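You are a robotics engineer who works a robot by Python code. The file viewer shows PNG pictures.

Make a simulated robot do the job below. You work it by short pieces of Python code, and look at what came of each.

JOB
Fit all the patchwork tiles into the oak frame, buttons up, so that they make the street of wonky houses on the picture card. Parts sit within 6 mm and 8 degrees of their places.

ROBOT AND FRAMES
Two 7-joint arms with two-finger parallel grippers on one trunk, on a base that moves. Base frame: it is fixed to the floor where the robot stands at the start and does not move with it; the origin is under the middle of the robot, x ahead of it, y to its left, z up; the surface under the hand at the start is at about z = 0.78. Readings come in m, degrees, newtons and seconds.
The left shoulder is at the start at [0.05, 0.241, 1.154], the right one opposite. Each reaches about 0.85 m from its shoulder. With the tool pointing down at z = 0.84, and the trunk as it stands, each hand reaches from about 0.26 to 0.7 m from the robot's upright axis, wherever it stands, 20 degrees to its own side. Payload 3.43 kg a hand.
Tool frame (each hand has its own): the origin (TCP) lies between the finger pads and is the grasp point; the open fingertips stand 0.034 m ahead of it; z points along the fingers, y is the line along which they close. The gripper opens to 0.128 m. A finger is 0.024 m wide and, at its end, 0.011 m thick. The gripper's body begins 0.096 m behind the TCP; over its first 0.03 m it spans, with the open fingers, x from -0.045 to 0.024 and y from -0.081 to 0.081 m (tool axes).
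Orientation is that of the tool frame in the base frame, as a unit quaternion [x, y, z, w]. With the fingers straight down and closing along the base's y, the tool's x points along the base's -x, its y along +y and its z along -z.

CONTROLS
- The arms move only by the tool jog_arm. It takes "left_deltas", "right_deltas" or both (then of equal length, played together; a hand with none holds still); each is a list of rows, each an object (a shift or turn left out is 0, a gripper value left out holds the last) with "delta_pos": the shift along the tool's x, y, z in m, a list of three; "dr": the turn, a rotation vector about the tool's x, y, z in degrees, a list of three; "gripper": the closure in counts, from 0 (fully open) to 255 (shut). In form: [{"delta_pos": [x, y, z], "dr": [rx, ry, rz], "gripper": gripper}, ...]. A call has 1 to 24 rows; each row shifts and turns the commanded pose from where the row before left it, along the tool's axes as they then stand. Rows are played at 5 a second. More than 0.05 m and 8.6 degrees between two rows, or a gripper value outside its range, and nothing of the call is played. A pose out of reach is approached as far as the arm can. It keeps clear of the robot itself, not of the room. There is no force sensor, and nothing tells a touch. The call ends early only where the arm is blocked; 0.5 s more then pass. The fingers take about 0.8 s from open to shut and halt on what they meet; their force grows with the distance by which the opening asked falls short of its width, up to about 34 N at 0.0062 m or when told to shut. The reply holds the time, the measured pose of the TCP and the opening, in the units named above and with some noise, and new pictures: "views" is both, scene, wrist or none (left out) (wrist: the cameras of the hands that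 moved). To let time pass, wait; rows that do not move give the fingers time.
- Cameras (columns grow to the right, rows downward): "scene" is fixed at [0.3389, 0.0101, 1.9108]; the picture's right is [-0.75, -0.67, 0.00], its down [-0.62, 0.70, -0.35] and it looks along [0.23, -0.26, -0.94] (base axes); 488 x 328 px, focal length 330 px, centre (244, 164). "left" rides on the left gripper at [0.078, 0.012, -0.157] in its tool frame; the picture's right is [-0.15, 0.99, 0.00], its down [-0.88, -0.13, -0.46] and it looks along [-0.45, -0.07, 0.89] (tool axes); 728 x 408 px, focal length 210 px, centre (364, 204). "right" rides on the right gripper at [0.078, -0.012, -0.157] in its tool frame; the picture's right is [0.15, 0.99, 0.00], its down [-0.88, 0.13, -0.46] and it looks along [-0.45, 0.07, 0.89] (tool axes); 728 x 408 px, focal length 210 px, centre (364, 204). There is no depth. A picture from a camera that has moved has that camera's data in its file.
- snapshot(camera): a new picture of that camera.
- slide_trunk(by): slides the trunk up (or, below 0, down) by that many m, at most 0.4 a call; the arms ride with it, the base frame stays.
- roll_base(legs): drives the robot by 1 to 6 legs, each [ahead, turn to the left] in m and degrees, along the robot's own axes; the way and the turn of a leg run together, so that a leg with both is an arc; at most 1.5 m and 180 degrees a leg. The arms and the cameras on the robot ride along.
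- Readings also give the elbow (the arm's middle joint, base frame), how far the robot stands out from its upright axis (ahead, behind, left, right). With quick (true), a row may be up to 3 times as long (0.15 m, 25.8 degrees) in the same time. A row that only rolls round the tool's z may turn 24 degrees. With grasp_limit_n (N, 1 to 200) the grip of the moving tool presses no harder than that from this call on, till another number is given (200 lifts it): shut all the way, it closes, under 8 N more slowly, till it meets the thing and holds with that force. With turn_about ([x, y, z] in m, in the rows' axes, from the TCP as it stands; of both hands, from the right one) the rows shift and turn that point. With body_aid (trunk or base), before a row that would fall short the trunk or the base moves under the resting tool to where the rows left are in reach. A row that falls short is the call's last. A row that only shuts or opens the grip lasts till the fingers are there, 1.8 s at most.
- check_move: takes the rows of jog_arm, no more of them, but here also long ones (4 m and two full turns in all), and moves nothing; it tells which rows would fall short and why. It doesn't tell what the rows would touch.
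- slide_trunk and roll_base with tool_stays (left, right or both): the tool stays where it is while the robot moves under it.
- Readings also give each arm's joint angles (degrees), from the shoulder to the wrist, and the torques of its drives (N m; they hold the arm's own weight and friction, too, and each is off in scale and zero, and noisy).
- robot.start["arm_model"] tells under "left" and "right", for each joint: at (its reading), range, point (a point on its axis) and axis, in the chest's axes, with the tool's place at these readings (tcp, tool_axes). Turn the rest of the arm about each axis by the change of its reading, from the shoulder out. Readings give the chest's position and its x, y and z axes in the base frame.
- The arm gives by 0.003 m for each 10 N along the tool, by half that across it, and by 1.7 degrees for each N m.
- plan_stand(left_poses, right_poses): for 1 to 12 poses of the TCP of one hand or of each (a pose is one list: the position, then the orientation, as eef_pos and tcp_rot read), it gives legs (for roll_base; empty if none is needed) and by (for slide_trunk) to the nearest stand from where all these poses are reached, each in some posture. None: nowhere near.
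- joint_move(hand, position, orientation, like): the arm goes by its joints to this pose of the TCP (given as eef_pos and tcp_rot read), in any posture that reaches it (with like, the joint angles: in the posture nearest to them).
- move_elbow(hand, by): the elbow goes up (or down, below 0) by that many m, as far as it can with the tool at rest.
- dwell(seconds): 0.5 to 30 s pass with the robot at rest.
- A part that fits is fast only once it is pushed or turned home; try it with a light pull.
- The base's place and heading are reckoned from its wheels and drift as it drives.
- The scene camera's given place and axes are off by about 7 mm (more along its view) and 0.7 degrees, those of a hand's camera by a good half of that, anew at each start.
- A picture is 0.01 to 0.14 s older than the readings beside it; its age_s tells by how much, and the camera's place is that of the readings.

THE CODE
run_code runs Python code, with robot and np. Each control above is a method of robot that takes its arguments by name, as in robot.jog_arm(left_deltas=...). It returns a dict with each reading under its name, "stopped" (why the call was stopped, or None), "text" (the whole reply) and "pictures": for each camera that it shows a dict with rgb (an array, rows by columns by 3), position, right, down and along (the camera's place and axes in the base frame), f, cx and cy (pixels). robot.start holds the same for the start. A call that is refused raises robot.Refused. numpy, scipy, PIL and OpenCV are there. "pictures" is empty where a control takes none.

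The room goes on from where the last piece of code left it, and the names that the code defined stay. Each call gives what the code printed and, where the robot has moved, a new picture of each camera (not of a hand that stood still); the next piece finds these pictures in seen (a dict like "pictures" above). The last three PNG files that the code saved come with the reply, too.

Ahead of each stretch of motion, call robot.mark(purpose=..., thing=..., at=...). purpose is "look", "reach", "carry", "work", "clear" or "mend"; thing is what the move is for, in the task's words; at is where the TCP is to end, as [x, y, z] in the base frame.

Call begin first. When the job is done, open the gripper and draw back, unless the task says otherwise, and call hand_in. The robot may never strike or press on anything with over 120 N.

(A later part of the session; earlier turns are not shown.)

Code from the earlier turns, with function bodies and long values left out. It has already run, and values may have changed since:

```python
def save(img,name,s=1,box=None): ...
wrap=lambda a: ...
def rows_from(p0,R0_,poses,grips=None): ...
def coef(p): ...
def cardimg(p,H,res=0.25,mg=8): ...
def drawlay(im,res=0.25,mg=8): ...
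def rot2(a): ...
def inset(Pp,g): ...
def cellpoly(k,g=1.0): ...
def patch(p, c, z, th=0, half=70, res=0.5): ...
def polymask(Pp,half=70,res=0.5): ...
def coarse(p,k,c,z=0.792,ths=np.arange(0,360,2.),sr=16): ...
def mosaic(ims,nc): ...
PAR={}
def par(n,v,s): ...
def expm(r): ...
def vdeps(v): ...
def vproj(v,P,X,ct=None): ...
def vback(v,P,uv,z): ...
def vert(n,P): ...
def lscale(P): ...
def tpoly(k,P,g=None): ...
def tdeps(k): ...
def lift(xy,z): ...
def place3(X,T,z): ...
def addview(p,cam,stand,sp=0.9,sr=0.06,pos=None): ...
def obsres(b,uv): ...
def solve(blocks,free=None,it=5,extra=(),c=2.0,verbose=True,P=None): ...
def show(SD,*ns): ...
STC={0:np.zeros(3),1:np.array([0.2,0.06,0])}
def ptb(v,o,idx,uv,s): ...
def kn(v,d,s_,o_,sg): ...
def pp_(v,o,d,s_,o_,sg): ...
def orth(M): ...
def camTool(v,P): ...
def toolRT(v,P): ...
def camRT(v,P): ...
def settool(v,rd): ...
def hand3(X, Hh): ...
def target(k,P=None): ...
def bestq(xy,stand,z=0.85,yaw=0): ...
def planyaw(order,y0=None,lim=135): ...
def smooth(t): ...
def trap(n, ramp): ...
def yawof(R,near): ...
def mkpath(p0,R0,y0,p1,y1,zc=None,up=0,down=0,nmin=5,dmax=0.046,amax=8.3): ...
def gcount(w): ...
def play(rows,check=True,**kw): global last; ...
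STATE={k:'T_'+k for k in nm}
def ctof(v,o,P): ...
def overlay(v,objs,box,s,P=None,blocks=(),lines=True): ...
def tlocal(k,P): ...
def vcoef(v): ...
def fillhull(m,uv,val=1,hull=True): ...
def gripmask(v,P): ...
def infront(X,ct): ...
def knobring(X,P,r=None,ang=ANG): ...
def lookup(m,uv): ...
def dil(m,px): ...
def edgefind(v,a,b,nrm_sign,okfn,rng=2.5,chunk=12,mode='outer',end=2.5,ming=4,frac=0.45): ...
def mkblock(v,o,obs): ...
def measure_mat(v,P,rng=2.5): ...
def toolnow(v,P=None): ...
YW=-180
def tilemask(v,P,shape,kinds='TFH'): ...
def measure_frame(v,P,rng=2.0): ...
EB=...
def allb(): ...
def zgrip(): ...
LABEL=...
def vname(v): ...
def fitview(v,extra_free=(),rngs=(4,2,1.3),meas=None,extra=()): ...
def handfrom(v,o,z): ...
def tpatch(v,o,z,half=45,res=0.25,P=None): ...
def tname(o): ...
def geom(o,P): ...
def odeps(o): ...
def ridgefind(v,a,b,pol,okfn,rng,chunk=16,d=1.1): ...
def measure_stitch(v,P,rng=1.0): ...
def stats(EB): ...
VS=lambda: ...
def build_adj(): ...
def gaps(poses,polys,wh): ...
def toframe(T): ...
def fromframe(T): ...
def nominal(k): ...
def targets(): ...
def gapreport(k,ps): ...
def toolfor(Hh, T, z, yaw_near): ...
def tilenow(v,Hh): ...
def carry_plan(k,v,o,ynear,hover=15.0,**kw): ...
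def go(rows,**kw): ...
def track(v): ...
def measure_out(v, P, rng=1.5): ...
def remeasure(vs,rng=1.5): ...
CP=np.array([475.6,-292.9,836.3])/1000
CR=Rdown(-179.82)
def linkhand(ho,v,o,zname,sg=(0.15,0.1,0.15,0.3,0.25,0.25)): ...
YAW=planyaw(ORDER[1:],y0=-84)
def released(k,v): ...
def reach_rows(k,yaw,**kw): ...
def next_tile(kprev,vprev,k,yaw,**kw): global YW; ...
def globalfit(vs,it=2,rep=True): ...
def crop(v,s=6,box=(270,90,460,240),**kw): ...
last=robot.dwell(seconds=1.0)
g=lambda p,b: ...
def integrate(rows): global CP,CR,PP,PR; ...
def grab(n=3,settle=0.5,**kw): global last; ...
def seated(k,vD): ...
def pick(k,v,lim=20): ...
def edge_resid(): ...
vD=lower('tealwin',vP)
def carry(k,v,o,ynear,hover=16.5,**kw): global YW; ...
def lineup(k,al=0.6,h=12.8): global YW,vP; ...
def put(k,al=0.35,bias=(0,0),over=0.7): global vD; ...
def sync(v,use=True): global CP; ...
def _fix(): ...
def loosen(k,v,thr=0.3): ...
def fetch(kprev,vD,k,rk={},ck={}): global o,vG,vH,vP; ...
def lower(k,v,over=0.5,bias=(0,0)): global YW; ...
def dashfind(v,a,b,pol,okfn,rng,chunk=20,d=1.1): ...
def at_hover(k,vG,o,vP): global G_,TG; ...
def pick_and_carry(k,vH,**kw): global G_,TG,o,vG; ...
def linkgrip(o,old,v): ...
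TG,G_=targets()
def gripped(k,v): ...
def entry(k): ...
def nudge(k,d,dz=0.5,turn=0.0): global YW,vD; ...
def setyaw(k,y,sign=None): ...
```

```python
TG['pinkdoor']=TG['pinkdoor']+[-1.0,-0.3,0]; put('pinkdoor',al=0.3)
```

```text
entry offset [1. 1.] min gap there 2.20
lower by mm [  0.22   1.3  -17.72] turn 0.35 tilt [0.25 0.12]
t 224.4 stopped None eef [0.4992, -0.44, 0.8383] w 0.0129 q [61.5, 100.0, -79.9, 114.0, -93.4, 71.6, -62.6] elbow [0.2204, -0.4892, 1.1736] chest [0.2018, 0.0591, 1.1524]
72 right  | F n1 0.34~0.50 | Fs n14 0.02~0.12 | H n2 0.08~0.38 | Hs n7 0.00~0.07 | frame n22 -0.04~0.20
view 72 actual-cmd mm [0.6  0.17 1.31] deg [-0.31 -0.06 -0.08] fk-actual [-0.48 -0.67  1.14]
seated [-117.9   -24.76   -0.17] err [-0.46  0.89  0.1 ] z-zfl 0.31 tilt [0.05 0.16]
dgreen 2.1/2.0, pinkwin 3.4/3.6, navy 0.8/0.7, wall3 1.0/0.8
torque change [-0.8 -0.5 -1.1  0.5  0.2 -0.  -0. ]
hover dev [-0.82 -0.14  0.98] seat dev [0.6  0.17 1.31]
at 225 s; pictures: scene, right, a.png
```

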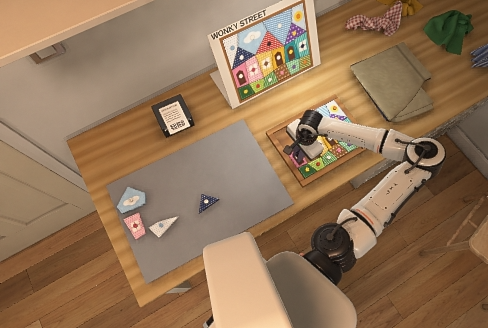

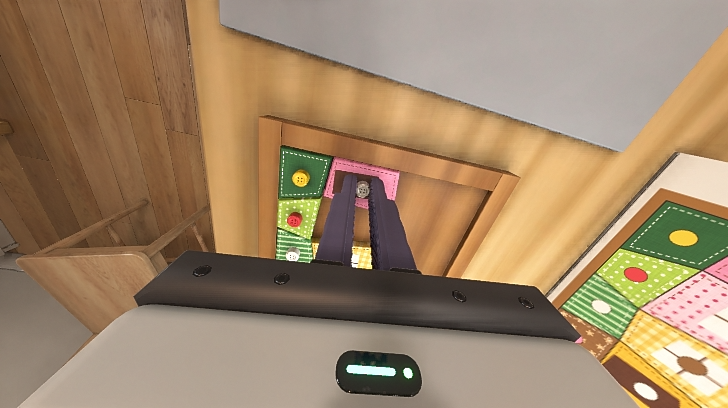

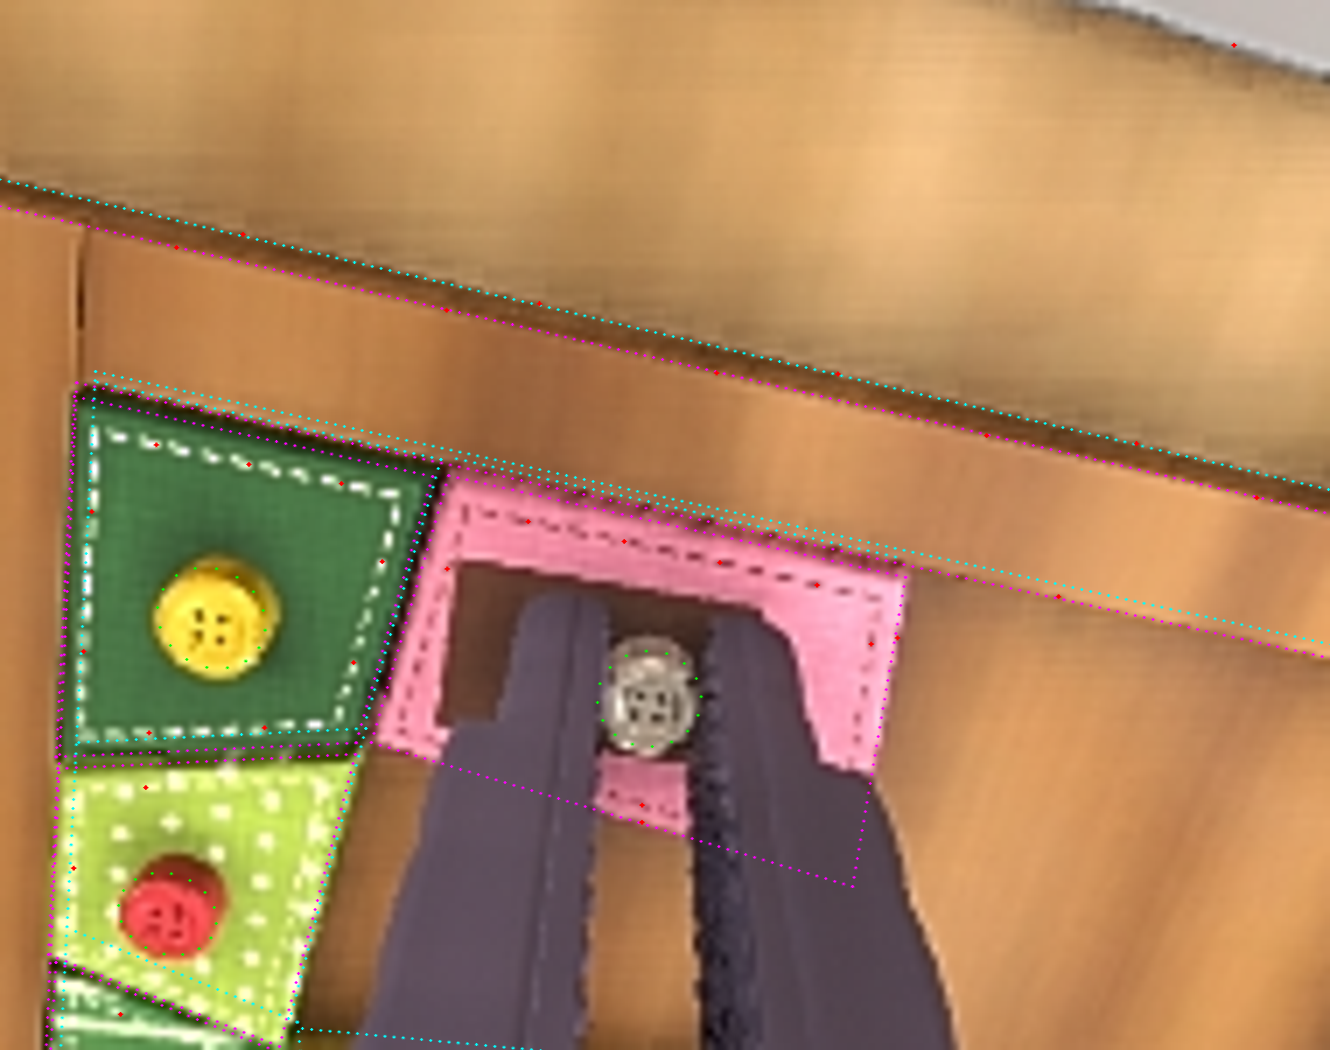

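```python
loosen('pinkdoor',vD); sync(vD,use=False)
setyaw('pinkwin',-92,sign=-1)
g=np.array([PAR['T_pinkwin'][0]/1000-0.06,PAR['T_pinkwin'][1]/1000,0.872])
ps_=mkpath(CP,CR,yawof(CR,YW),g,YAW['pinkwin'][0],zc=0.880,up=1,down=0); rows=rows_from(CP,CR,ps_)
c=robot.check_move(right_deltas=rows)['text']; print(len(rows),c); assert 'every row is in reach' in c
robot.mark(purpose='clear',thing=LABEL['pinkdoor'],at=CP.tolist()); go([{'gripper':200}],check=False); released('pinkdoor',vD)
robot.mark(purpose='reach',thing=LABEL['pinkwin'],at=[g[0]+0.06,g[1],zgrip()]); go(rows,check=False); YW=YAW['pinkwin'][0]
od0=np.array(last['robot x, y, heading']); print(od0,last['stands out'])
last=robot.roll_base(legs=[[0.06,0]]); print(last['text'])
```

```text
pinkwin (-92, -271.749347434711)
18 every row is in reach
t 225.7 stopped None eef [0.4977, -0.4399, 0.8372] w 0.0277 q [61.4, 100.0, -80.1, 113.9, -93.2, 71.4, -62.7] elbow [0.2204, -0.4892, 1.1736] chest [0.2019, 0.0591, 1.1523]
t 229.7 stopped None eef [0.6924, 0.1184, 0.8724] w 0.0277 q [78.9, -3.0, -81.8, 64.6, -103.7, 93.2, -21.6] elbow [0.5532, -0.1478, 1.0978] chest [0.202, 0.0611, 1.1536]
[ 0.2012  0.0606 -0.4   ] [0.557, 0.28, 0.612, 0.294]
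time: 230.9
left_eef_pos: [0.5559, 0.4509, 1.0968]
left_tcp_rot: [0.004, 1.0, 0.0, 0.0]
left_width: 0.1281
left_joint angles: [169.7, 83.9, -135.7, 120.5, -65.7, 115.1, -141.0]
left_joint torques: [6.46, -6.76, 6.23, -1.89, 0.09, 0.01, 0.0]
left_elbow: [0.3357, 0.6062, 1.1995]
right_eef_pos: [0.7505, 0.117, 0.872]
right_tcp_rot: [0.722, 0.692, 0.0, 0.0]
right_width: 0.0277
right_joint angles: [78.8, -2.8, -81.7, 65.0, -103.8, 93.1, -21.4]
right_joint torques: [15.63, -0.02, 5.18, 1.43, 0.03, -0.12, -0.07]
right_elbow: [0.6118, -0.1473, 1.097]
trunk travel left (down, up): [-0.325, 0.076]
robot x, y, heading: [0.2596, 0.0619, -0.3]
stands out: [0.556, 0.28, 0.612, 0.294]
chest position: [0.2607, 0.0602, 1.1531]
chest axes: [[1.0, -0.0079, -0.0005], [0.0079, 1.0, 0.0], [0.0005, 0.0, 1.0]]
at 231 s; pictures: scene, right, left
```

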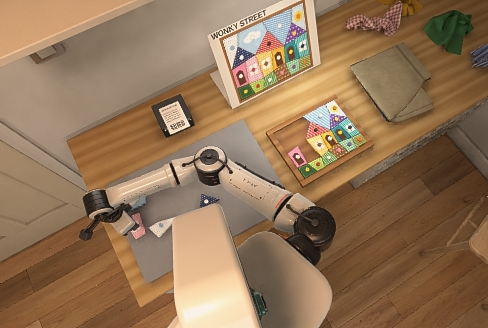

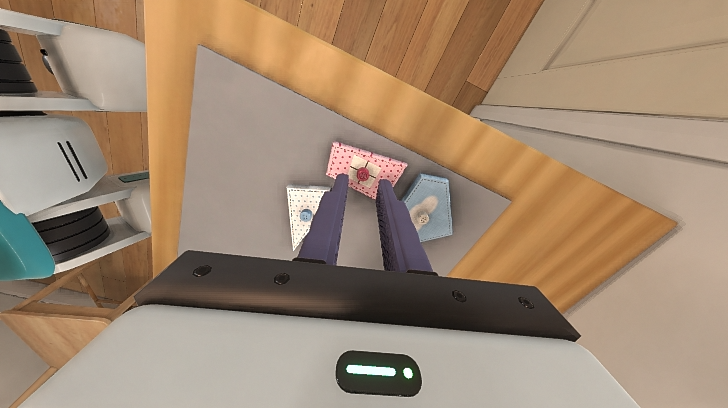

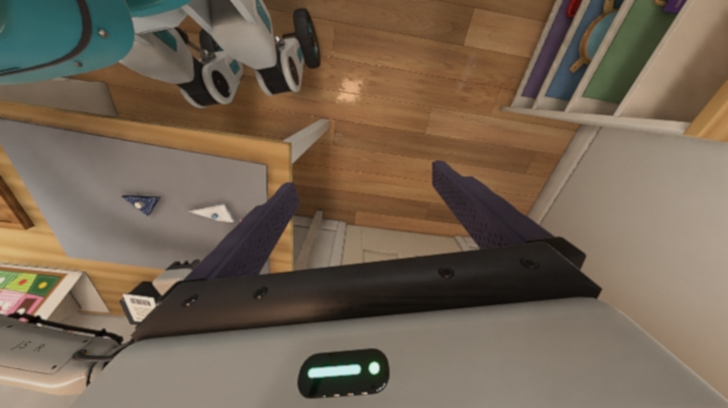

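```python
import inspect
STC[2]=np.array([0.26,0.06,0]); par('st2',[0,0,0],[4,4,0.4]); STAND=2
CP=CP+np.array([0.0587,-0.0005,0]); PP,PR=CP.copy(),CR.copy(); PIV=CP.copy(); TRK=[]
vH=grab(goal=CP.copy(),settle=0)
fitview(vH,['st2'],rngs=(6,4,2,1.3)); track(vH); print(PAR['st2'])
print(toolnow(vH)[0],PAR[STATE['pinkwin']])
save(crop(vH,4.2,blocks=EB[vH['id']]),'b.png')
```

```text
73 right  | T n25 -0.09~0.19 | Ts n16 0.03~0.14
view 73 actual-cmd mm [ 1.26 -1.83 -0.04] deg [ 0.04  0.11 -0.44] fk-actual [-0.77  1.26 -0.52]
[ 0.7213 -0.8516  0.0464]
[0.7517 0.1163 0.872 ] [751.7843 118.6497  72.4511]
at 231 s; pictures: b.png
```

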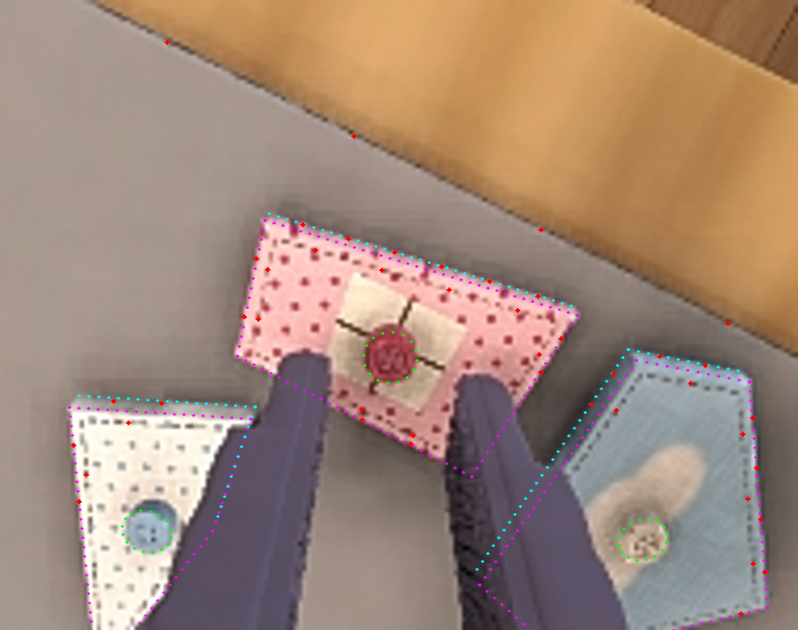

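```python
vG,o,vP=pick_and_carry('pinkwin',vH,amax=11.5); at_hover('pinkwin',vG,o,vP)
```

```text
rms 0.691 n 8937 N 820 last step 0.0011
pick correction mm [  0.05   2.32 -37.06]
t 233.3 stopped None eef [0.7502, 0.1197, 0.8348] w 0.0128 q [75.7, -3.7, -84.1, 62.6, -105.7, 89.4, -22.4] elbow [0.6074, -0.1446, 1.0793] chest [0.2607, 0.0602, 1.1531]
74 right  | T n29 -0.07~0.21 | Ts n20 -0.02~0.13
tool err vs goal [ 0.12  0.18 -0.09] tile moved [ 0.07 -0.09 -0.  ] beyond centring [-0.08 -0.09 -0.  ] sd [0.11 0.1  0.17]
view 74 actual-cmd mm [ 0.13  0.17 -0.09] deg [-0.04  0.11 -0.05] fk-actual [-0.85  1.29 -0.47]
in hand [ -0.23   0.07  47.62 164.9    0.11   0.04] goal [ 0.4851 -0.486   0.8552] yaw -272.54 rows 22
t 238.2 stopped None eef [0.4837, -0.485, 0.856] w 0.0128 q [56.3, 115.3, -80.7, 116.4, -86.6, 64.6, 93.4] elbow [0.2127, -0.4698, 1.2196] chest [0.2609, 0.0598, 1.1538]
75 right  | F n18 -0.14~0.53 | Fs n105 -0.00~0.08 | H n9 0.10~0.14 | Hs n9 -0.01~0.17 | frame n25 -0.04~0.13
rms 0.689 n 9171 N 841 last step 0.0007
zmat 787.13 zfl 791.03 LS [279.29 209.64] gap [0.66] fsz [280.95 210.6   19.44] fT [ 487.79 -559.58 -107.3 ] m [-0.3   0.58  2.83  0.17  0.31  0.31]
view 75 actual-cmd mm [-0.03  1.33 -0.04] deg [0.06 0.06 0.25] fk-actual [-0.46  0.64  1.27]
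slip [ 0.04 -0.04 -0.    0.07  0.04  0.01] sd turn 0.16
now [-70.92 -25.04  -0.02] 807.5 target [-69.61 -24.64  -0.34]
planned lime 1.6/1.8, pinkdoor 2.8/3.0, yelwin 2.1/2.5, navy 1.8/1.7
placed vs even layout {'purple': [-1.1, 0.0, -0.2], 'bstripe': [-0.9, 0.2, 0.2], 'mint': [0.6, 0.5, -1.0], 'red': [-0.5, 0.2, -0.6], 'tealdoor': [1.3, 0.6, -0.4], 'dgreen': [-0.1, -1.0, -0.3], 'lime': [0.2, -0.9, -0.2], 'brown': [0.1, -0.3, -0.3], 'yeldoor': [1.7, -0.5, -0.5], 'gstripe': [0.3, 0.0, -0.6], 'pinkdoor': [-0.5, -0.1, -0.2], 'sun': [-0.5, -1.0, -0.0], 'yelwin': [2.0, -0.3, -0.6], 'tealwin': [0.6, 0.2, -0.4], 'olive': [0.2, -0.0, 0.6]}
at 239 s; pictures: scene, right, b.png
```

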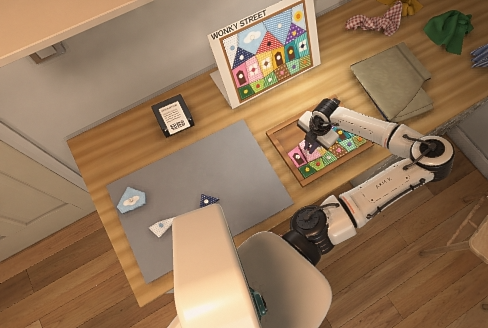

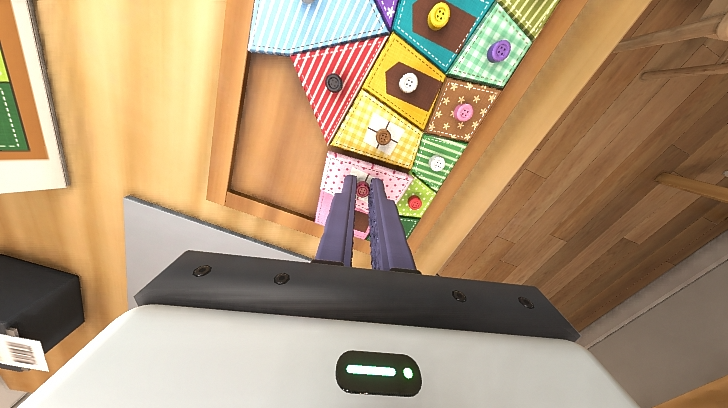

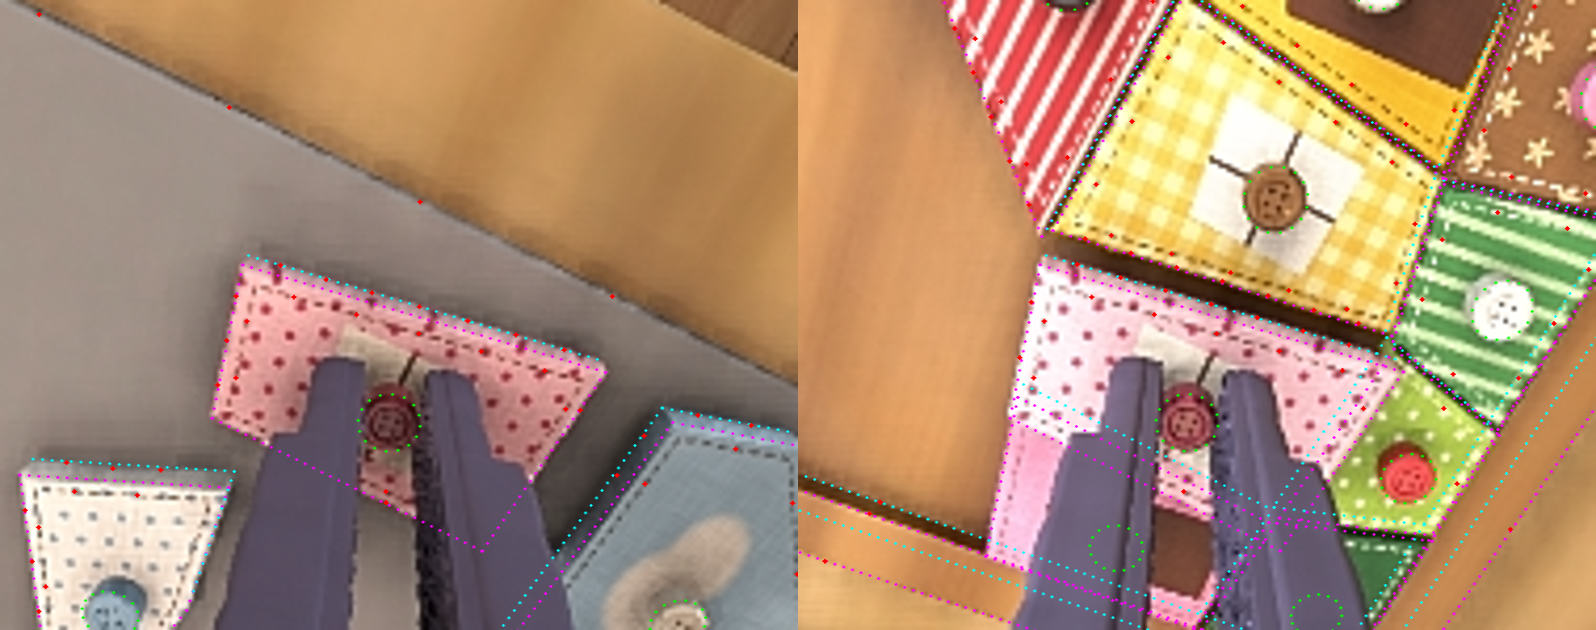

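```python
TG['pinkwin']=TG['pinkwin']+np.array([0,-0.3,0]); put('pinkwin',al=0.3)
```

```text
entry offset [-0.25  1.25] min gap there 2.29
lower by mm [ -0.27  -0.73 -17.15] turn -0.32 tilt [ 0.22 -0.01]
t 240.0 stopped None eef [0.484, -0.4849, 0.8396] w 0.0128 q [55.2, 114.1, -82.8, 115.5, -87.9, 61.8, 94.1] elbow [0.2193, -0.4731, 1.2194] chest [0.2609, 0.0598, 1.1538]
76 right  | F n11 0.23~0.40 | Fs n111 -0.00~0.08 | H n3 0.45~0.67 | Hs n9 -0.00~0.15 | frame n24 -0.08~0.17
view 76 actual-cmd mm [-0.62 -0.11  0.86] deg [0.05 0.06 0.05] fk-actual [-0.6   0.81  1.49]
seated [-69.1  -25.45  -0.55] err [ 0.51 -0.51 -0.21] z-zfl 0.16 tilt [ 0.23 -0.01]
lime 0.8/1.1, pinkdoor 3.3/3.8, yelwin 1.9/1.9, navy 2.7/2.5
torque change [-0.2 -0.2 -0.4 -0.2  0.  -0.   0. ]
hover dev [0.04 0.78 0.01] seat dev [-0.62 -0.11  0.86]
at 241 s; pictures: scene, right, a.png
```

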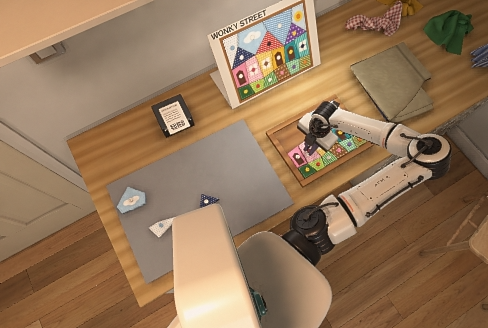

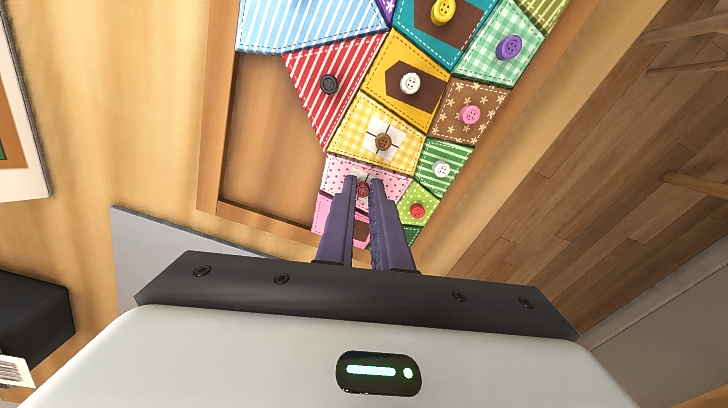

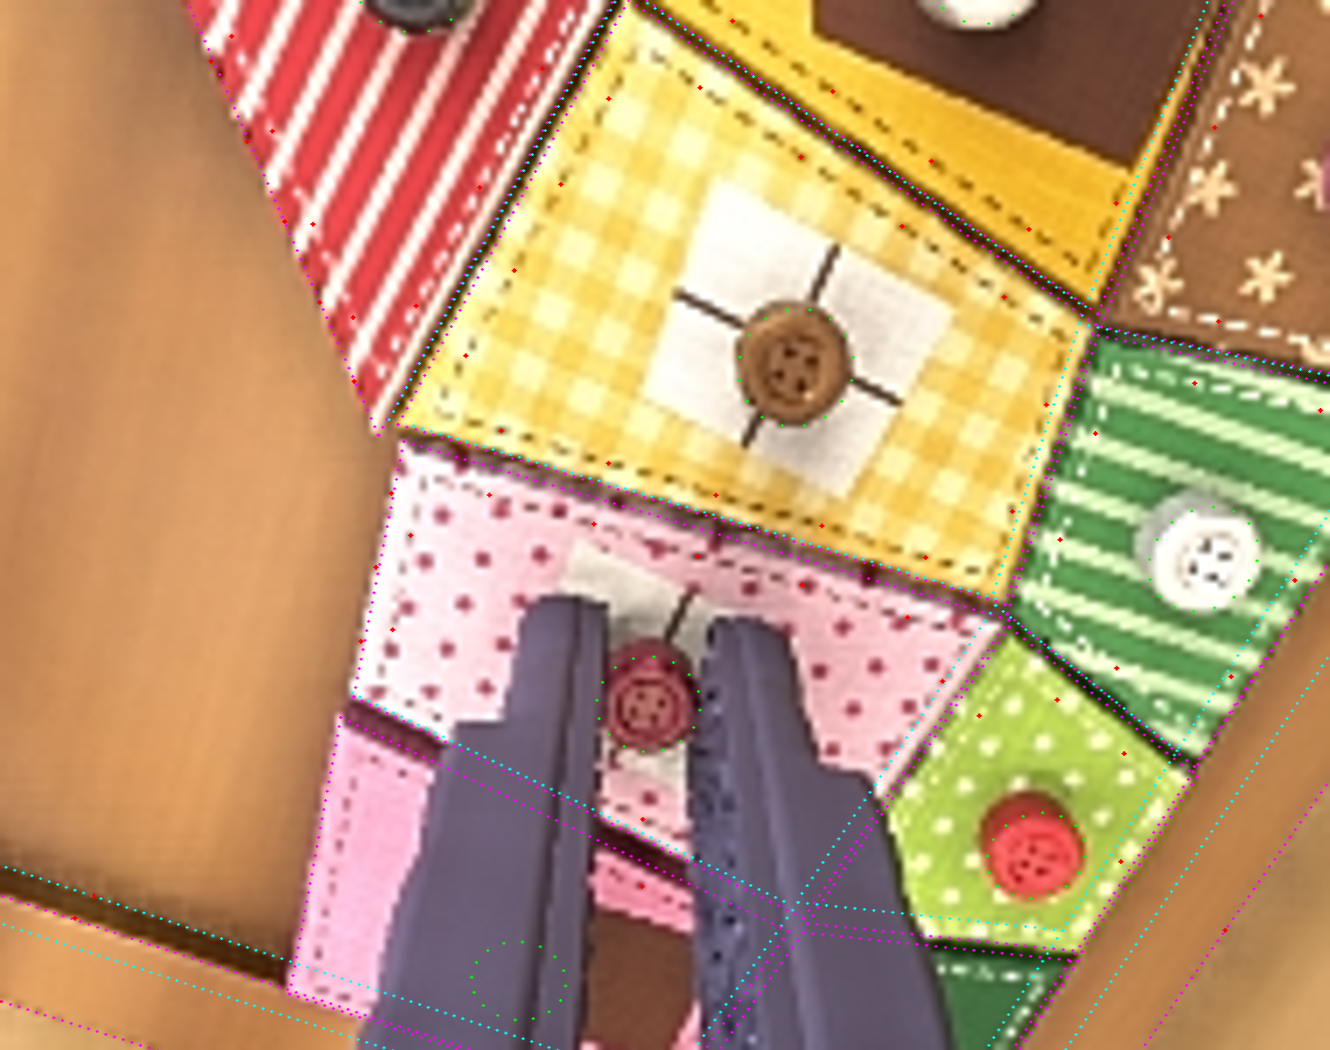

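```python
setyaw('cloud',-265,sign=+1)
print(PAR[STATE['cloud']],PAR[STATE['navy']],PAR[STATE['white']])
for k in('cloud','navy','white'): print(k,TG[k].round(1),fromframe(TG[k]).round(1))
g,rows=reach_rows('cloud',-265); print(g,len(rows)); print(robot.check_move(right_deltas=rows)['text'])
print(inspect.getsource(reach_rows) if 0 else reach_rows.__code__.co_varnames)
```

```text
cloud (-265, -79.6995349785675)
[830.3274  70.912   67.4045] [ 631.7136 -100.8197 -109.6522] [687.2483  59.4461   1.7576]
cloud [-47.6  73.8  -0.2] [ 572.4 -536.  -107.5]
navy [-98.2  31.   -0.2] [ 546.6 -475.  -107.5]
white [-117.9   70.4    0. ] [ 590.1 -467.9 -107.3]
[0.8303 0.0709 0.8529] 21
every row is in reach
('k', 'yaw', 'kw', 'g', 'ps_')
at 241 s; pictures: scene
```

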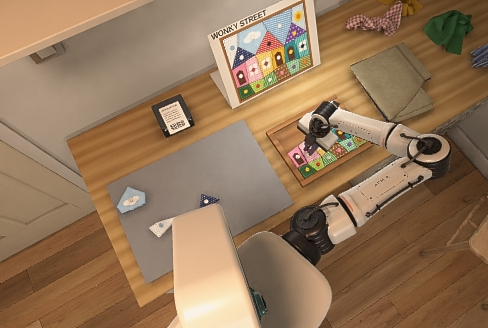

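```python
p=seen['scene']
def bp(p,u,v,z):
    d=np.array(p['along'])+np.array(p['right'])*(u-p['cx'])/p['f']+np.array(p['down'])*(v-p['cy'])/p['f']; o_=np.array(p['position']); return (o_+d*(z-o_[2])/d[2]).round(3)
for uv,z in(((166,138),.785),((194,124),.785),((151,106),.86),((181,93),.86),((233,108),.785),((320,64),.785),((208,36),1.03),((131,198),.795)): print(uv,bp(p,*uv,z))
ps_=mkpath(CP,CR,yawof(CR,YW),g,-265,zc=0.883,up=2,down=2)
print(np.array([q[0] for q in ps_]).round(3)[::2])
```

```text
(166, 138) [ 0.91  -0.19   0.785]
(194, 124) [ 0.873 -0.302  0.785]
(151, 106) [ 1.006 -0.229  0.86 ]
(181, 93) [ 0.964 -0.341  0.86 ]
(233, 108) [ 0.809 -0.453  0.785]
(320, 64) [ 0.68  -0.844  0.785]
(208, 36) [ 0.954 -0.5    1.03 ]
(131, 198) [0.828 0.051 0.795]
[[ 0.485 -0.486  0.847]
 [ 0.49  -0.478  0.874]
 [ 0.523 -0.424  0.883]
 [ 0.568 -0.352  0.883]
 [ 0.613 -0.28   0.883]
 [ 0.658 -0.208  0.883]
 [ 0.702 -0.135  0.883]
 [ 0.747 -0.063  0.883]
 [ 0.792  0.009  0.883]
 [ 0.825  0.063  0.878]
 [ 0.83   0.071  0.858]]
at 241 s; pictures: none, as the robot has not moved
```

```python
fetch('pinkwin',vD,'cloud',ck=dict(amax=11.5))
```

```text
rows 21 every row is in reach
t 241.3 stopped None eef [0.4839, -0.485, 0.8396] w 0.0275 q [55.2, 114.1, -82.8, 115.4, -87.8, 61.8, 94.0] elbow [0.2193, -0.4731, 1.2194] chest [0.2609, 0.0598, 1.1538]
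t 245.9 stopped None eef [0.8289, 0.0732, 0.8527] w 0.0275 q [77.2, -6.4, -75.9, 42.0, -110.2, 90.8, 131.4] elbow [0.609, -0.1292, 1.0948] chest [0.2594, 0.0602, 1.1541]
77 right  | T n51 0.00~0.15 | Ts n36 0.03~0.17
view 77 actual-cmd mm [ 0.2   1.48 -0.63] deg [-0.31 -0.17 -0.08] fk-actual [-1.94  0.25 -0.4 ]
rms 0.687 n 9428 N 856 last step 0.0041
pick correction mm [ -0.13  -0.97 -17.57]
t 248.9 stopped None eef [0.831, 0.0709, 0.8367] w 0.0129 q [75.9, -6.5, -76.3, 40.9, -110.4, 89.1, 130.5] elbow [0.6052, -0.1335, 1.0839] chest [0.2594, 0.0602, 1.154]
78 right  | T n52 0.05~0.20 | Ts n33 -0.03~0.17
tool err vs goal [0.22 0.03 1.55] tile moved [-0.   -0.18  0.05] beyond centring [ 0.04 -0.18  0.05] sd [0.15 0.15 0.16]
view 78 actual-cmd mm [0.29 0.56 1.35] deg [ 0.09  0.22 -0.08] fk-actual [-1.57  0.84  0.14]
in hand [  0.28   0.06  49.28 -27.47  -0.21   0.11] goal [ 0.5724 -0.5363  0.8568] yaw -80.08 rows 22
t 253.8 stopped None eef [0.5725, -0.5377, 0.855] w 0.0129 q [62.9, 98.6, -77.8, 93.7, -86.9, 74.9, -105.5] elbow [0.2826, -0.4944, 1.1674] chest [0.2597, 0.06, 1.152]
79 right  | F n11 0.24~0.52 | Fs n130 -0.01~0.09 | H n10 0.12~0.18 | Hs n10 -0.04~0.10 | frame n13 -0.01~0.39
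rms 0.685 n 9699 N 877 last step 0.0038
zmat 787.15 zfl 791.07 LS [279.28 209.64] gap [0.65] fsz [280.95 210.59  19.44] fT [ 487.81 -559.56 -107.29] m [-0.28  0.57  2.8   0.18  0.31  0.31]
view 79 actual-cmd mm [ 0.55 -2.14 -1.2 ] deg [-0.04 -0.02  0.13] fk-actual [-1.51  1.04  0.56]
slip [ 0.02 -0.01  0.02 -0.02 -0.01  0.05] sd turn 0.14
now [-45.74  74.98  -0.16] 806.3 target [-47.62  73.82  -0.26]
planned navy 1.3/1.2, red 1.4/0.9, white 1.0/1.2, bstripe 1.3/1.1, wall2 1.5/1.1
placed vs even layout {'purple': [-1.1, 0.0, -0.1], 'bstripe': [-0.9, 0.2, 0.2], 'mint': [0.6, 0.5, -1.0], 'red': [-0.4, 0.2, -0.6], 'pinkwin': [1.6, -1.2, -0.6], 'tealdoor': [1.2, 0.6, -0.4], 'dgreen': [-0.1, -0.9, -0.3], 'lime': [0.0, -0.8, -0.4], 'brown': [0.1, -0.3, -0.3], 'yeldoor': [1.7, -0.5, -0.5], 'gstripe': [0.3, 0.0, -0.7], 'pinkdoor': [-0.5, 0.0, -0.2], 'sun': [-0.5, -1.0, -0.0], 'yelwin': [1.9, -0.3, -0.6], 'tealwin': [0.6, 0.2, -0.4], 'olive': [0.2, -0.0, 0.6]}
at 254 s; pictures: scene, right, b.png
```

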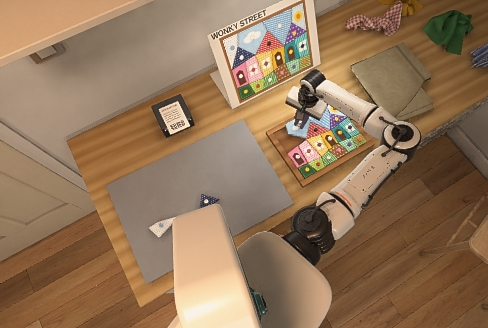

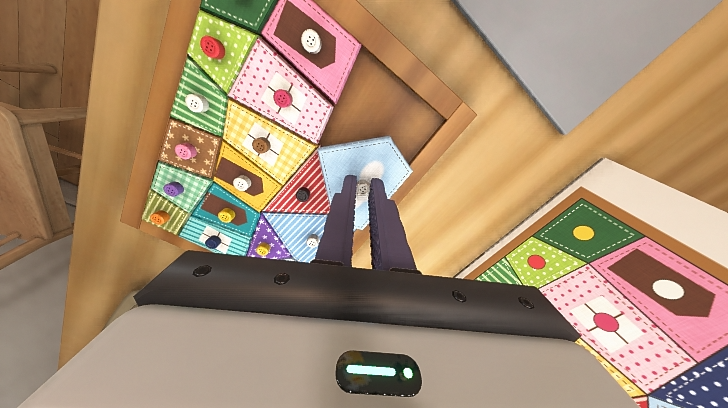

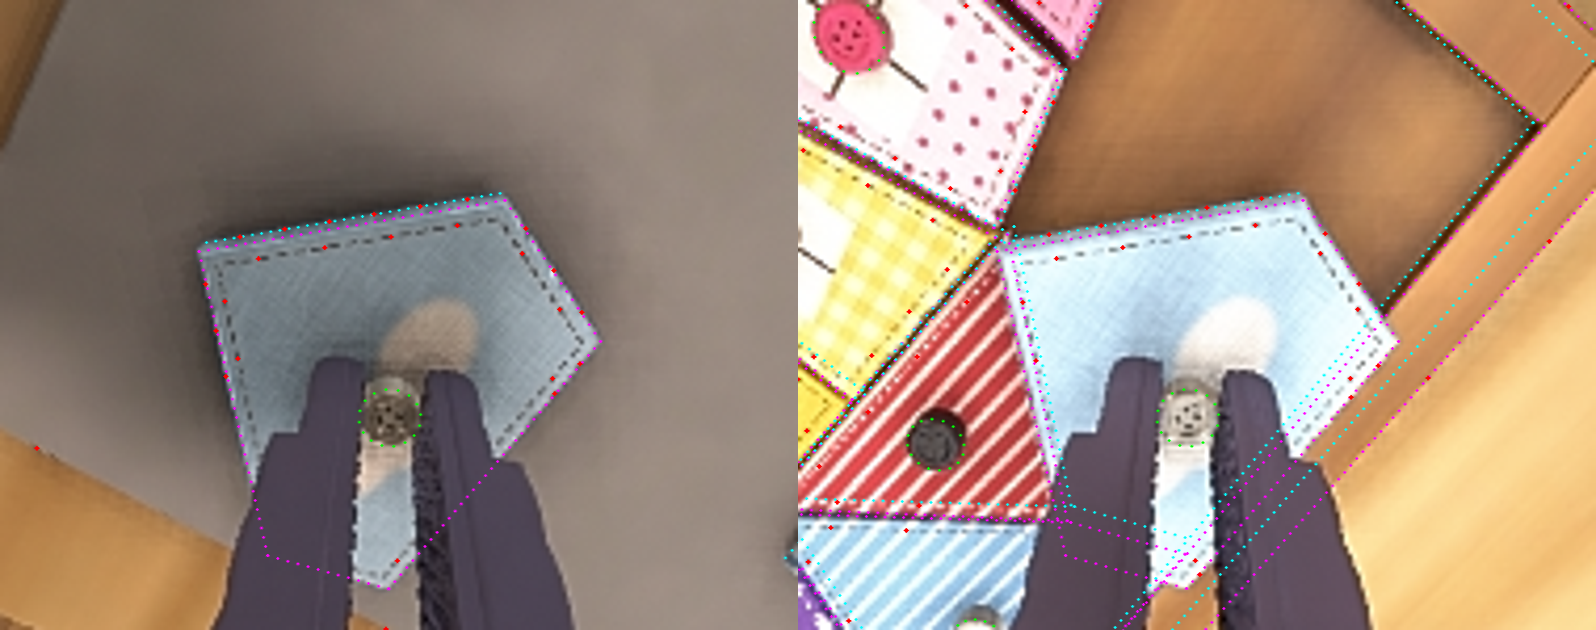

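```python
TG['cloud']=TG['cloud']+np.array([0.5,0.3,0.1]); print(gapreport('cloud',TG)); put('cloud',al=0.3)
```

```text
navy 1.9/1.7, red 1.4/0.8, white 1.5/1.6, bstripe 0.7/0.6, wall2 1.1/0.9
entry offset [-1.25 -0.75] min gap there 1.06
lower by mm [ -0.3    0.48 -16.43] turn -0.0 tilt [ 0.22 -0.09]
t 255.8 stopped None eef [0.5716, -0.5362, 0.8406] w 0.0129 q [61.5, 97.8, -79.1, 93.4, -87.2, 72.4, -105.0] elbow [0.2913, -0.495, 1.1655] chest [0.2596, 0.06, 1.1521]
80 right  | F n12 0.33~0.51 | Fs n136 -0.00~0.08 | H n9 -0.11~0.16 | Hs n10 -0.03~0.10 | frame n14 0.09~0.32
view 80 actual-cmd mm [ 0.33 -0.46  0.69] deg [-0.02 -0.04  0.08] fk-actual [-2.31  1.    0.44]
seated [-47.26  74.4   -0.17] err [-0.14  0.28 -0.01] z-zfl 0.19 tilt [ 0.19 -0.14]
navy 2.0/1.8, red 1.7/1.1, white 1.3/1.4, bstripe 0.8/0.6, wall2 0.9/0.6
torque change [ 0.2  0.4  0.   0.5 -0.1  0.   0.1]
hover dev [ 0.15 -1.56 -0.65] seat dev [ 0.33 -0.46  0.69]
at 256 s; pictures: scene, right, a.png
```

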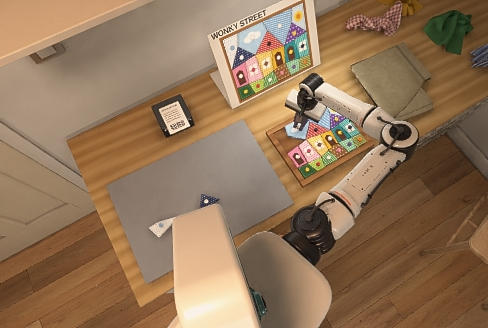

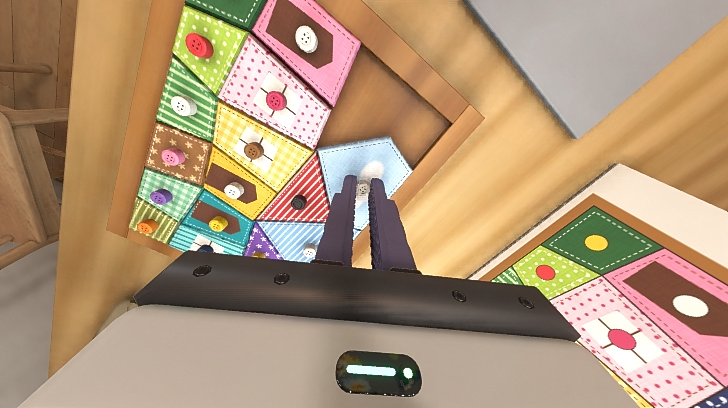

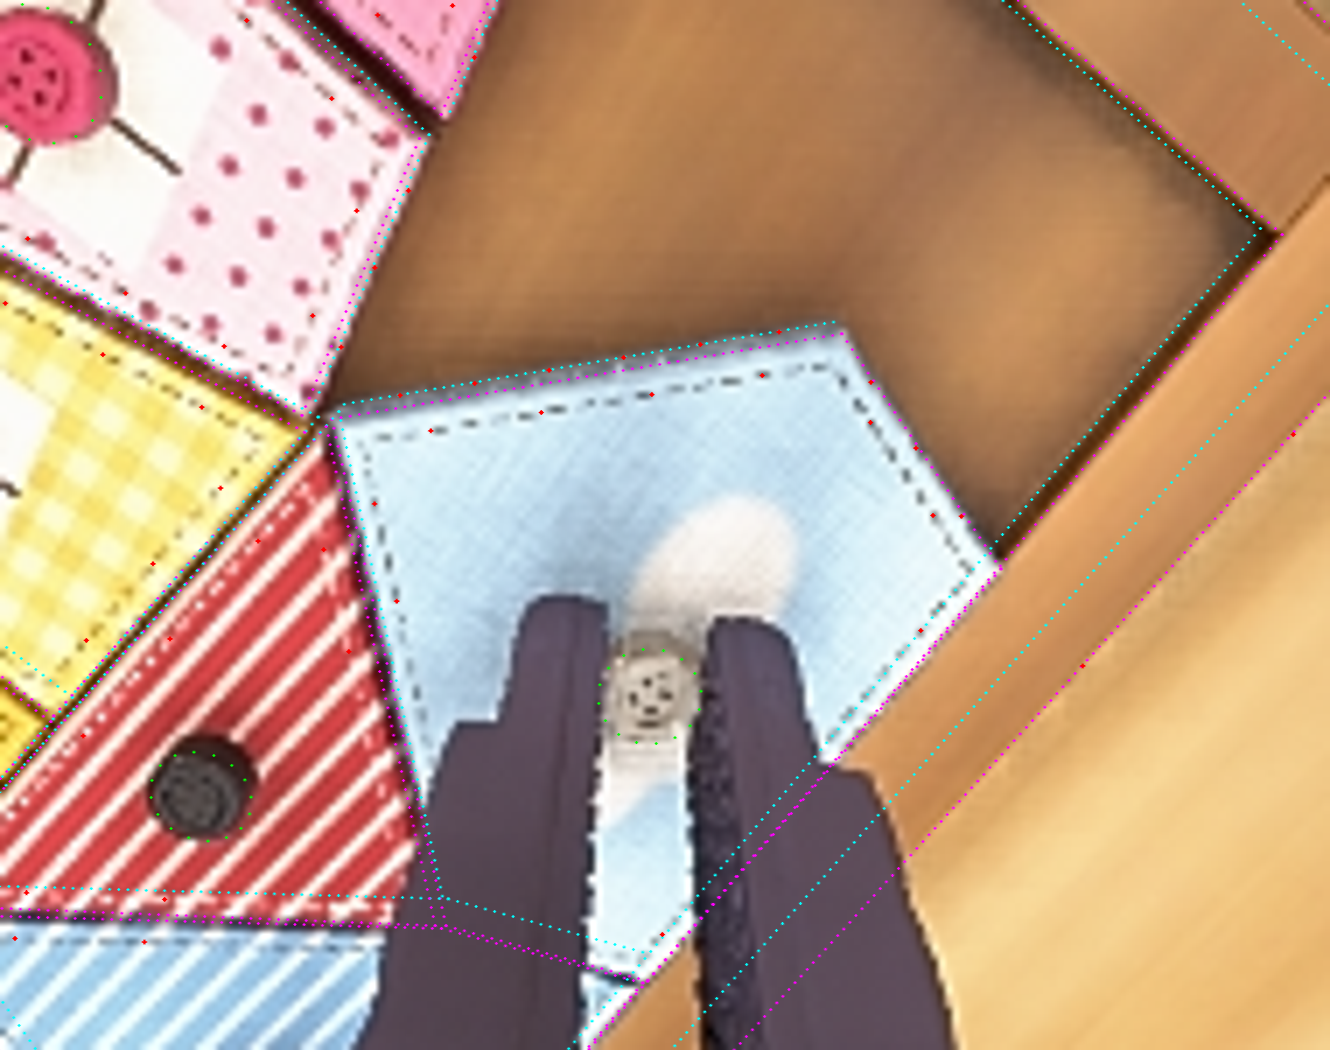

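```python
setyaw('navy',-80)
fetch('cloud',vD,'navy')
```

```text
navy (-80, -77.63351763746786)
rows 15 every row is in reach
t 256.9 stopped None eef [0.5714, -0.5363, 0.8406] w 0.0277 q [61.5, 97.9, -79.1, 93.4, -87.2, 72.4, -105.0] elbow [0.2913, -0.495, 1.1655] chest [0.2597, 0.06, 1.152]
t 260.3 stopped None eef [0.63, -0.0991, 0.8529] w 0.0277 q [69.6, 43.2, -79.6, 120.4, -104.8, 94.2, -25.3] elbow [0.5304, -0.3822, 1.0698] chest [0.2596, 0.0599, 1.1518]
81 right  | T n27 -0.15~0.23 | Ts n17 0.07~0.12
view 81 actual-cmd mm [-0.84  2.17 -0.58] deg [-0.08 -0.11  0.05] fk-actual [-1.39  0.62  0.03]
rms 0.684 n 9940 N 892 last step 0.0005
pick correction mm [  0.51  -1.32 -17.64]
t 263.2 stopped None eef [0.6307, -0.1023, 0.8372] w 0.0129 q [67.9, 43.8, -80.7, 119.6, -106.9, 92.4, -26.4] elbow [0.5275, -0.3827, 1.0639] chest [0.2597, 0.06, 1.1518]
82 right  | T n26 -0.12~0.22 | Ts n15 0.27~0.40
tool err vs goal [-0.05 -1.55  0.66] tile moved [ 0.44 -0.06 -0.39] beyond centring [ 0.64 -0.03 -0.39] sd [0.21 0.22 0.44]
view 82 actual-cmd mm [-0.35 -0.66  0.43] deg [-0.03 -0.04  0.01] fk-actual [-1.59  0.72  0.51]
in hand [  1.42   0.62  48.36 -30.15  -0.03   0.04] goal [ 0.5463 -0.4772  0.856 ] yaw -77.46 rows 15
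t 266.5 stopped None eef [0.5441, -0.4772, 0.8562] w 0.0129 q [64.1, 103.9, -80.7, 109.8, -89.5, 73.2, -96.6] elbow [0.2591, -0.4885, 1.1822] chest [0.2602, 0.0598, 1.1533]
83 right  | Fs n80 -0.01~0.09 | H n3 0.35~0.52 | Hs n5 0.04~0.06 | frame n17 -0.40~0.59
rms 0.685 n 10109 N 913 last step 0.0075
zmat 787.19 zfl 791.11 LS [279.3  209.67] gap [0.66] fsz [280.95 210.59  19.44] fT [ 487.81 -559.54 -107.29] m [-0.24  0.57  2.76  0.18  0.31  0.31]
view 83 actual-cmd mm [-0.84 -0.14  1.14] deg [0.07 0.16 0.01] fk-actual [-0.9   0.49  0.26]
slip [ 0.02  0.01 -0.02 -0.05  0.04 -0.03] sd turn 0.31
now [-97.14  30.11  -0.18] 808.8 target [-97.46  30.92  -0.31]
planned pinkdoor 1.3/1.3, pinkwin 2.7/2.5, cloud 1.5/1.3, white 1.6/1.2
placed vs even layout {'cloud': [-0.3, 0.6, -0.2], 'purple': [-1.1, 0.0, -0.1], 'bstripe': [-0.9, 0.2, 0.2], 'mint': [0.6, 0.5, -1.0], 'red': [-0.4, 0.2, -0.6], 'pinkwin': [1.6, -1.2, -0.6], 'tealdoor': [1.2, 0.5, -0.4], 'dgreen': [-0.2, -0.9, -0.3], 'lime': [-0.0, -0.8, -0.4], 'brown': [0.1, -0.3, -0.2], 'yeldoor': [1.7, -0.5, -0.5], 'gstripe': [0.3, -0.0, -0.7], 'pinkdoor': [-0.6, 0.0, -0.2], 'sun': [-0.5, -1.0, -0.0], 'yelwin': [1.9, -0.3, -0.6], 'tealwin': [0.6, 0.2, -0.4], 'olive': [0.2, -0.1, 0.6]}
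at 267 s; pictures: scene, right, b.png
```

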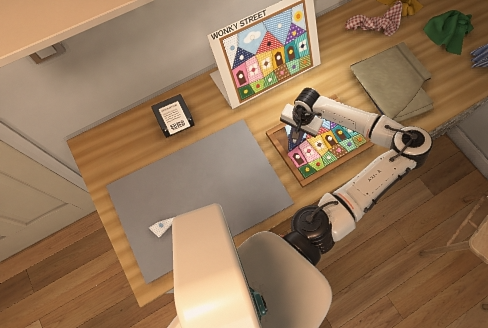

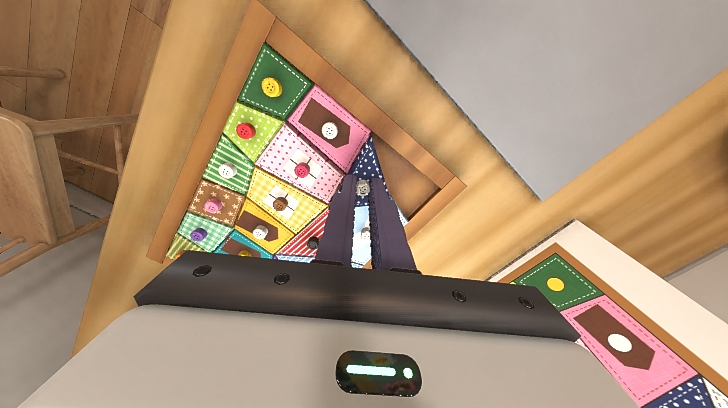

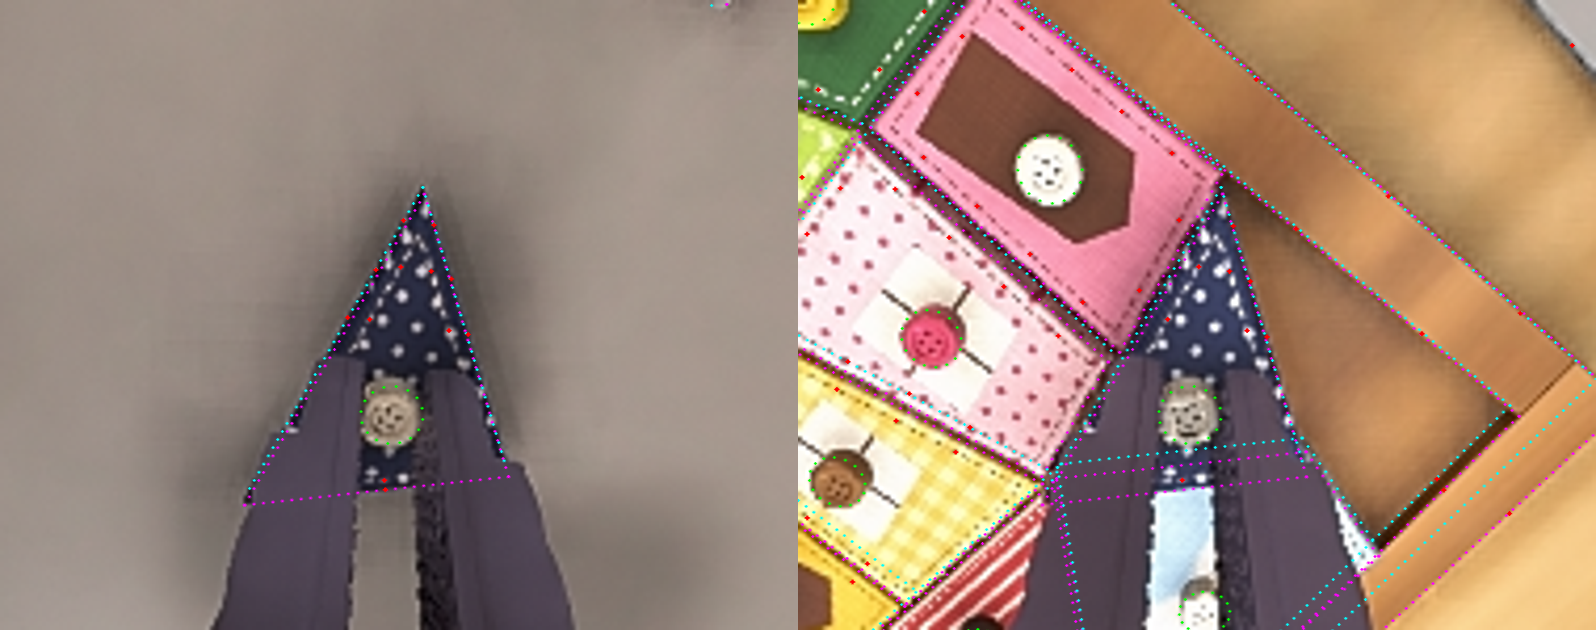

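```python
bx=(325,125,405,220)
a=crop(vG,9,box=bx,blocks=EB[vG['id']]); b=crop(vG,9,box=bx,lines=False)
save(np.hstack([a,b]),'b.png')
print({k_:PAR[k_].round(2) for k_ in PAR if k_.startswith('H_')})
```

```text
{'H_olive#9': array([ -0.23,  -0.02,  49.24, -23.28,   0.32,   0.25]), 'H_mint#13': array([ -2.04,   0.15,  48.3 , 118.89,   0.06,   0.06]), 'H_tealwin#18': array([ 0.76,  0.14, 46.4 , 10.28,  0.11, -0.17]), 'H_tealdoor#22': array([ 0.36,  0.39, 47.06, 42.08,  0.18,  0.15]), 'H_purple#26': array([ 1.13,  0.08, 47.81, 60.37, -0.23, -0.09]), 'H_sun#30': array([ 0.12, -0.04, 47.43,  2.39, -0.06, -0.22]), 'H_brown#35': array([-0.03, -0.01, 48.32, 12.77, -0.35, -0.01]), 'H_yeldoor#39': array([ 1.03,  0.3 , 48.27, 25.77,  0.15,  0.09]), 'H_bstripe#45': array([ 0.23,  0.05, 47.26, 41.06, -0.06,  0.01]), 'H_red#49': array([  1.36,   0.11,  48.04, -43.37,  -0.03,  -0.26]), 'H_gstripe#53': array([  1.34,  -0.1 ,  46.78, -37.29,   0.17,  -0.03]), 'H_yelwin#57': array([  0.17,  -0.17,  48.35, -44.53,  -0.1 ,  -0.01]), 'H_lime#62': array([  0.17,  -0.02,  47.42, 122.13,   0.17,  -0.11]), 'H_dgreen#66': array([ 0.66, -0.5 , 48.14,  8.15, -0.23,  0.03]), 'H_pinkdoor#70': array([ 0.72, -0.06, 47.55, -4.66, -0.12,  0.16]), 'H_pinkwin#74': array([ -0.12,   0.03,  47.58, 164.95,   0.15,   0.06]), 'H_cloud#78': array([  0.32,   0.03,  49.36, -27.49,  -0.21,   0.17]), 'H_navy#82': array([  1.48,   0.41,  48.31, -30.03,   0.01,   0.01])}
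at 267 s; pictures: b.png
```

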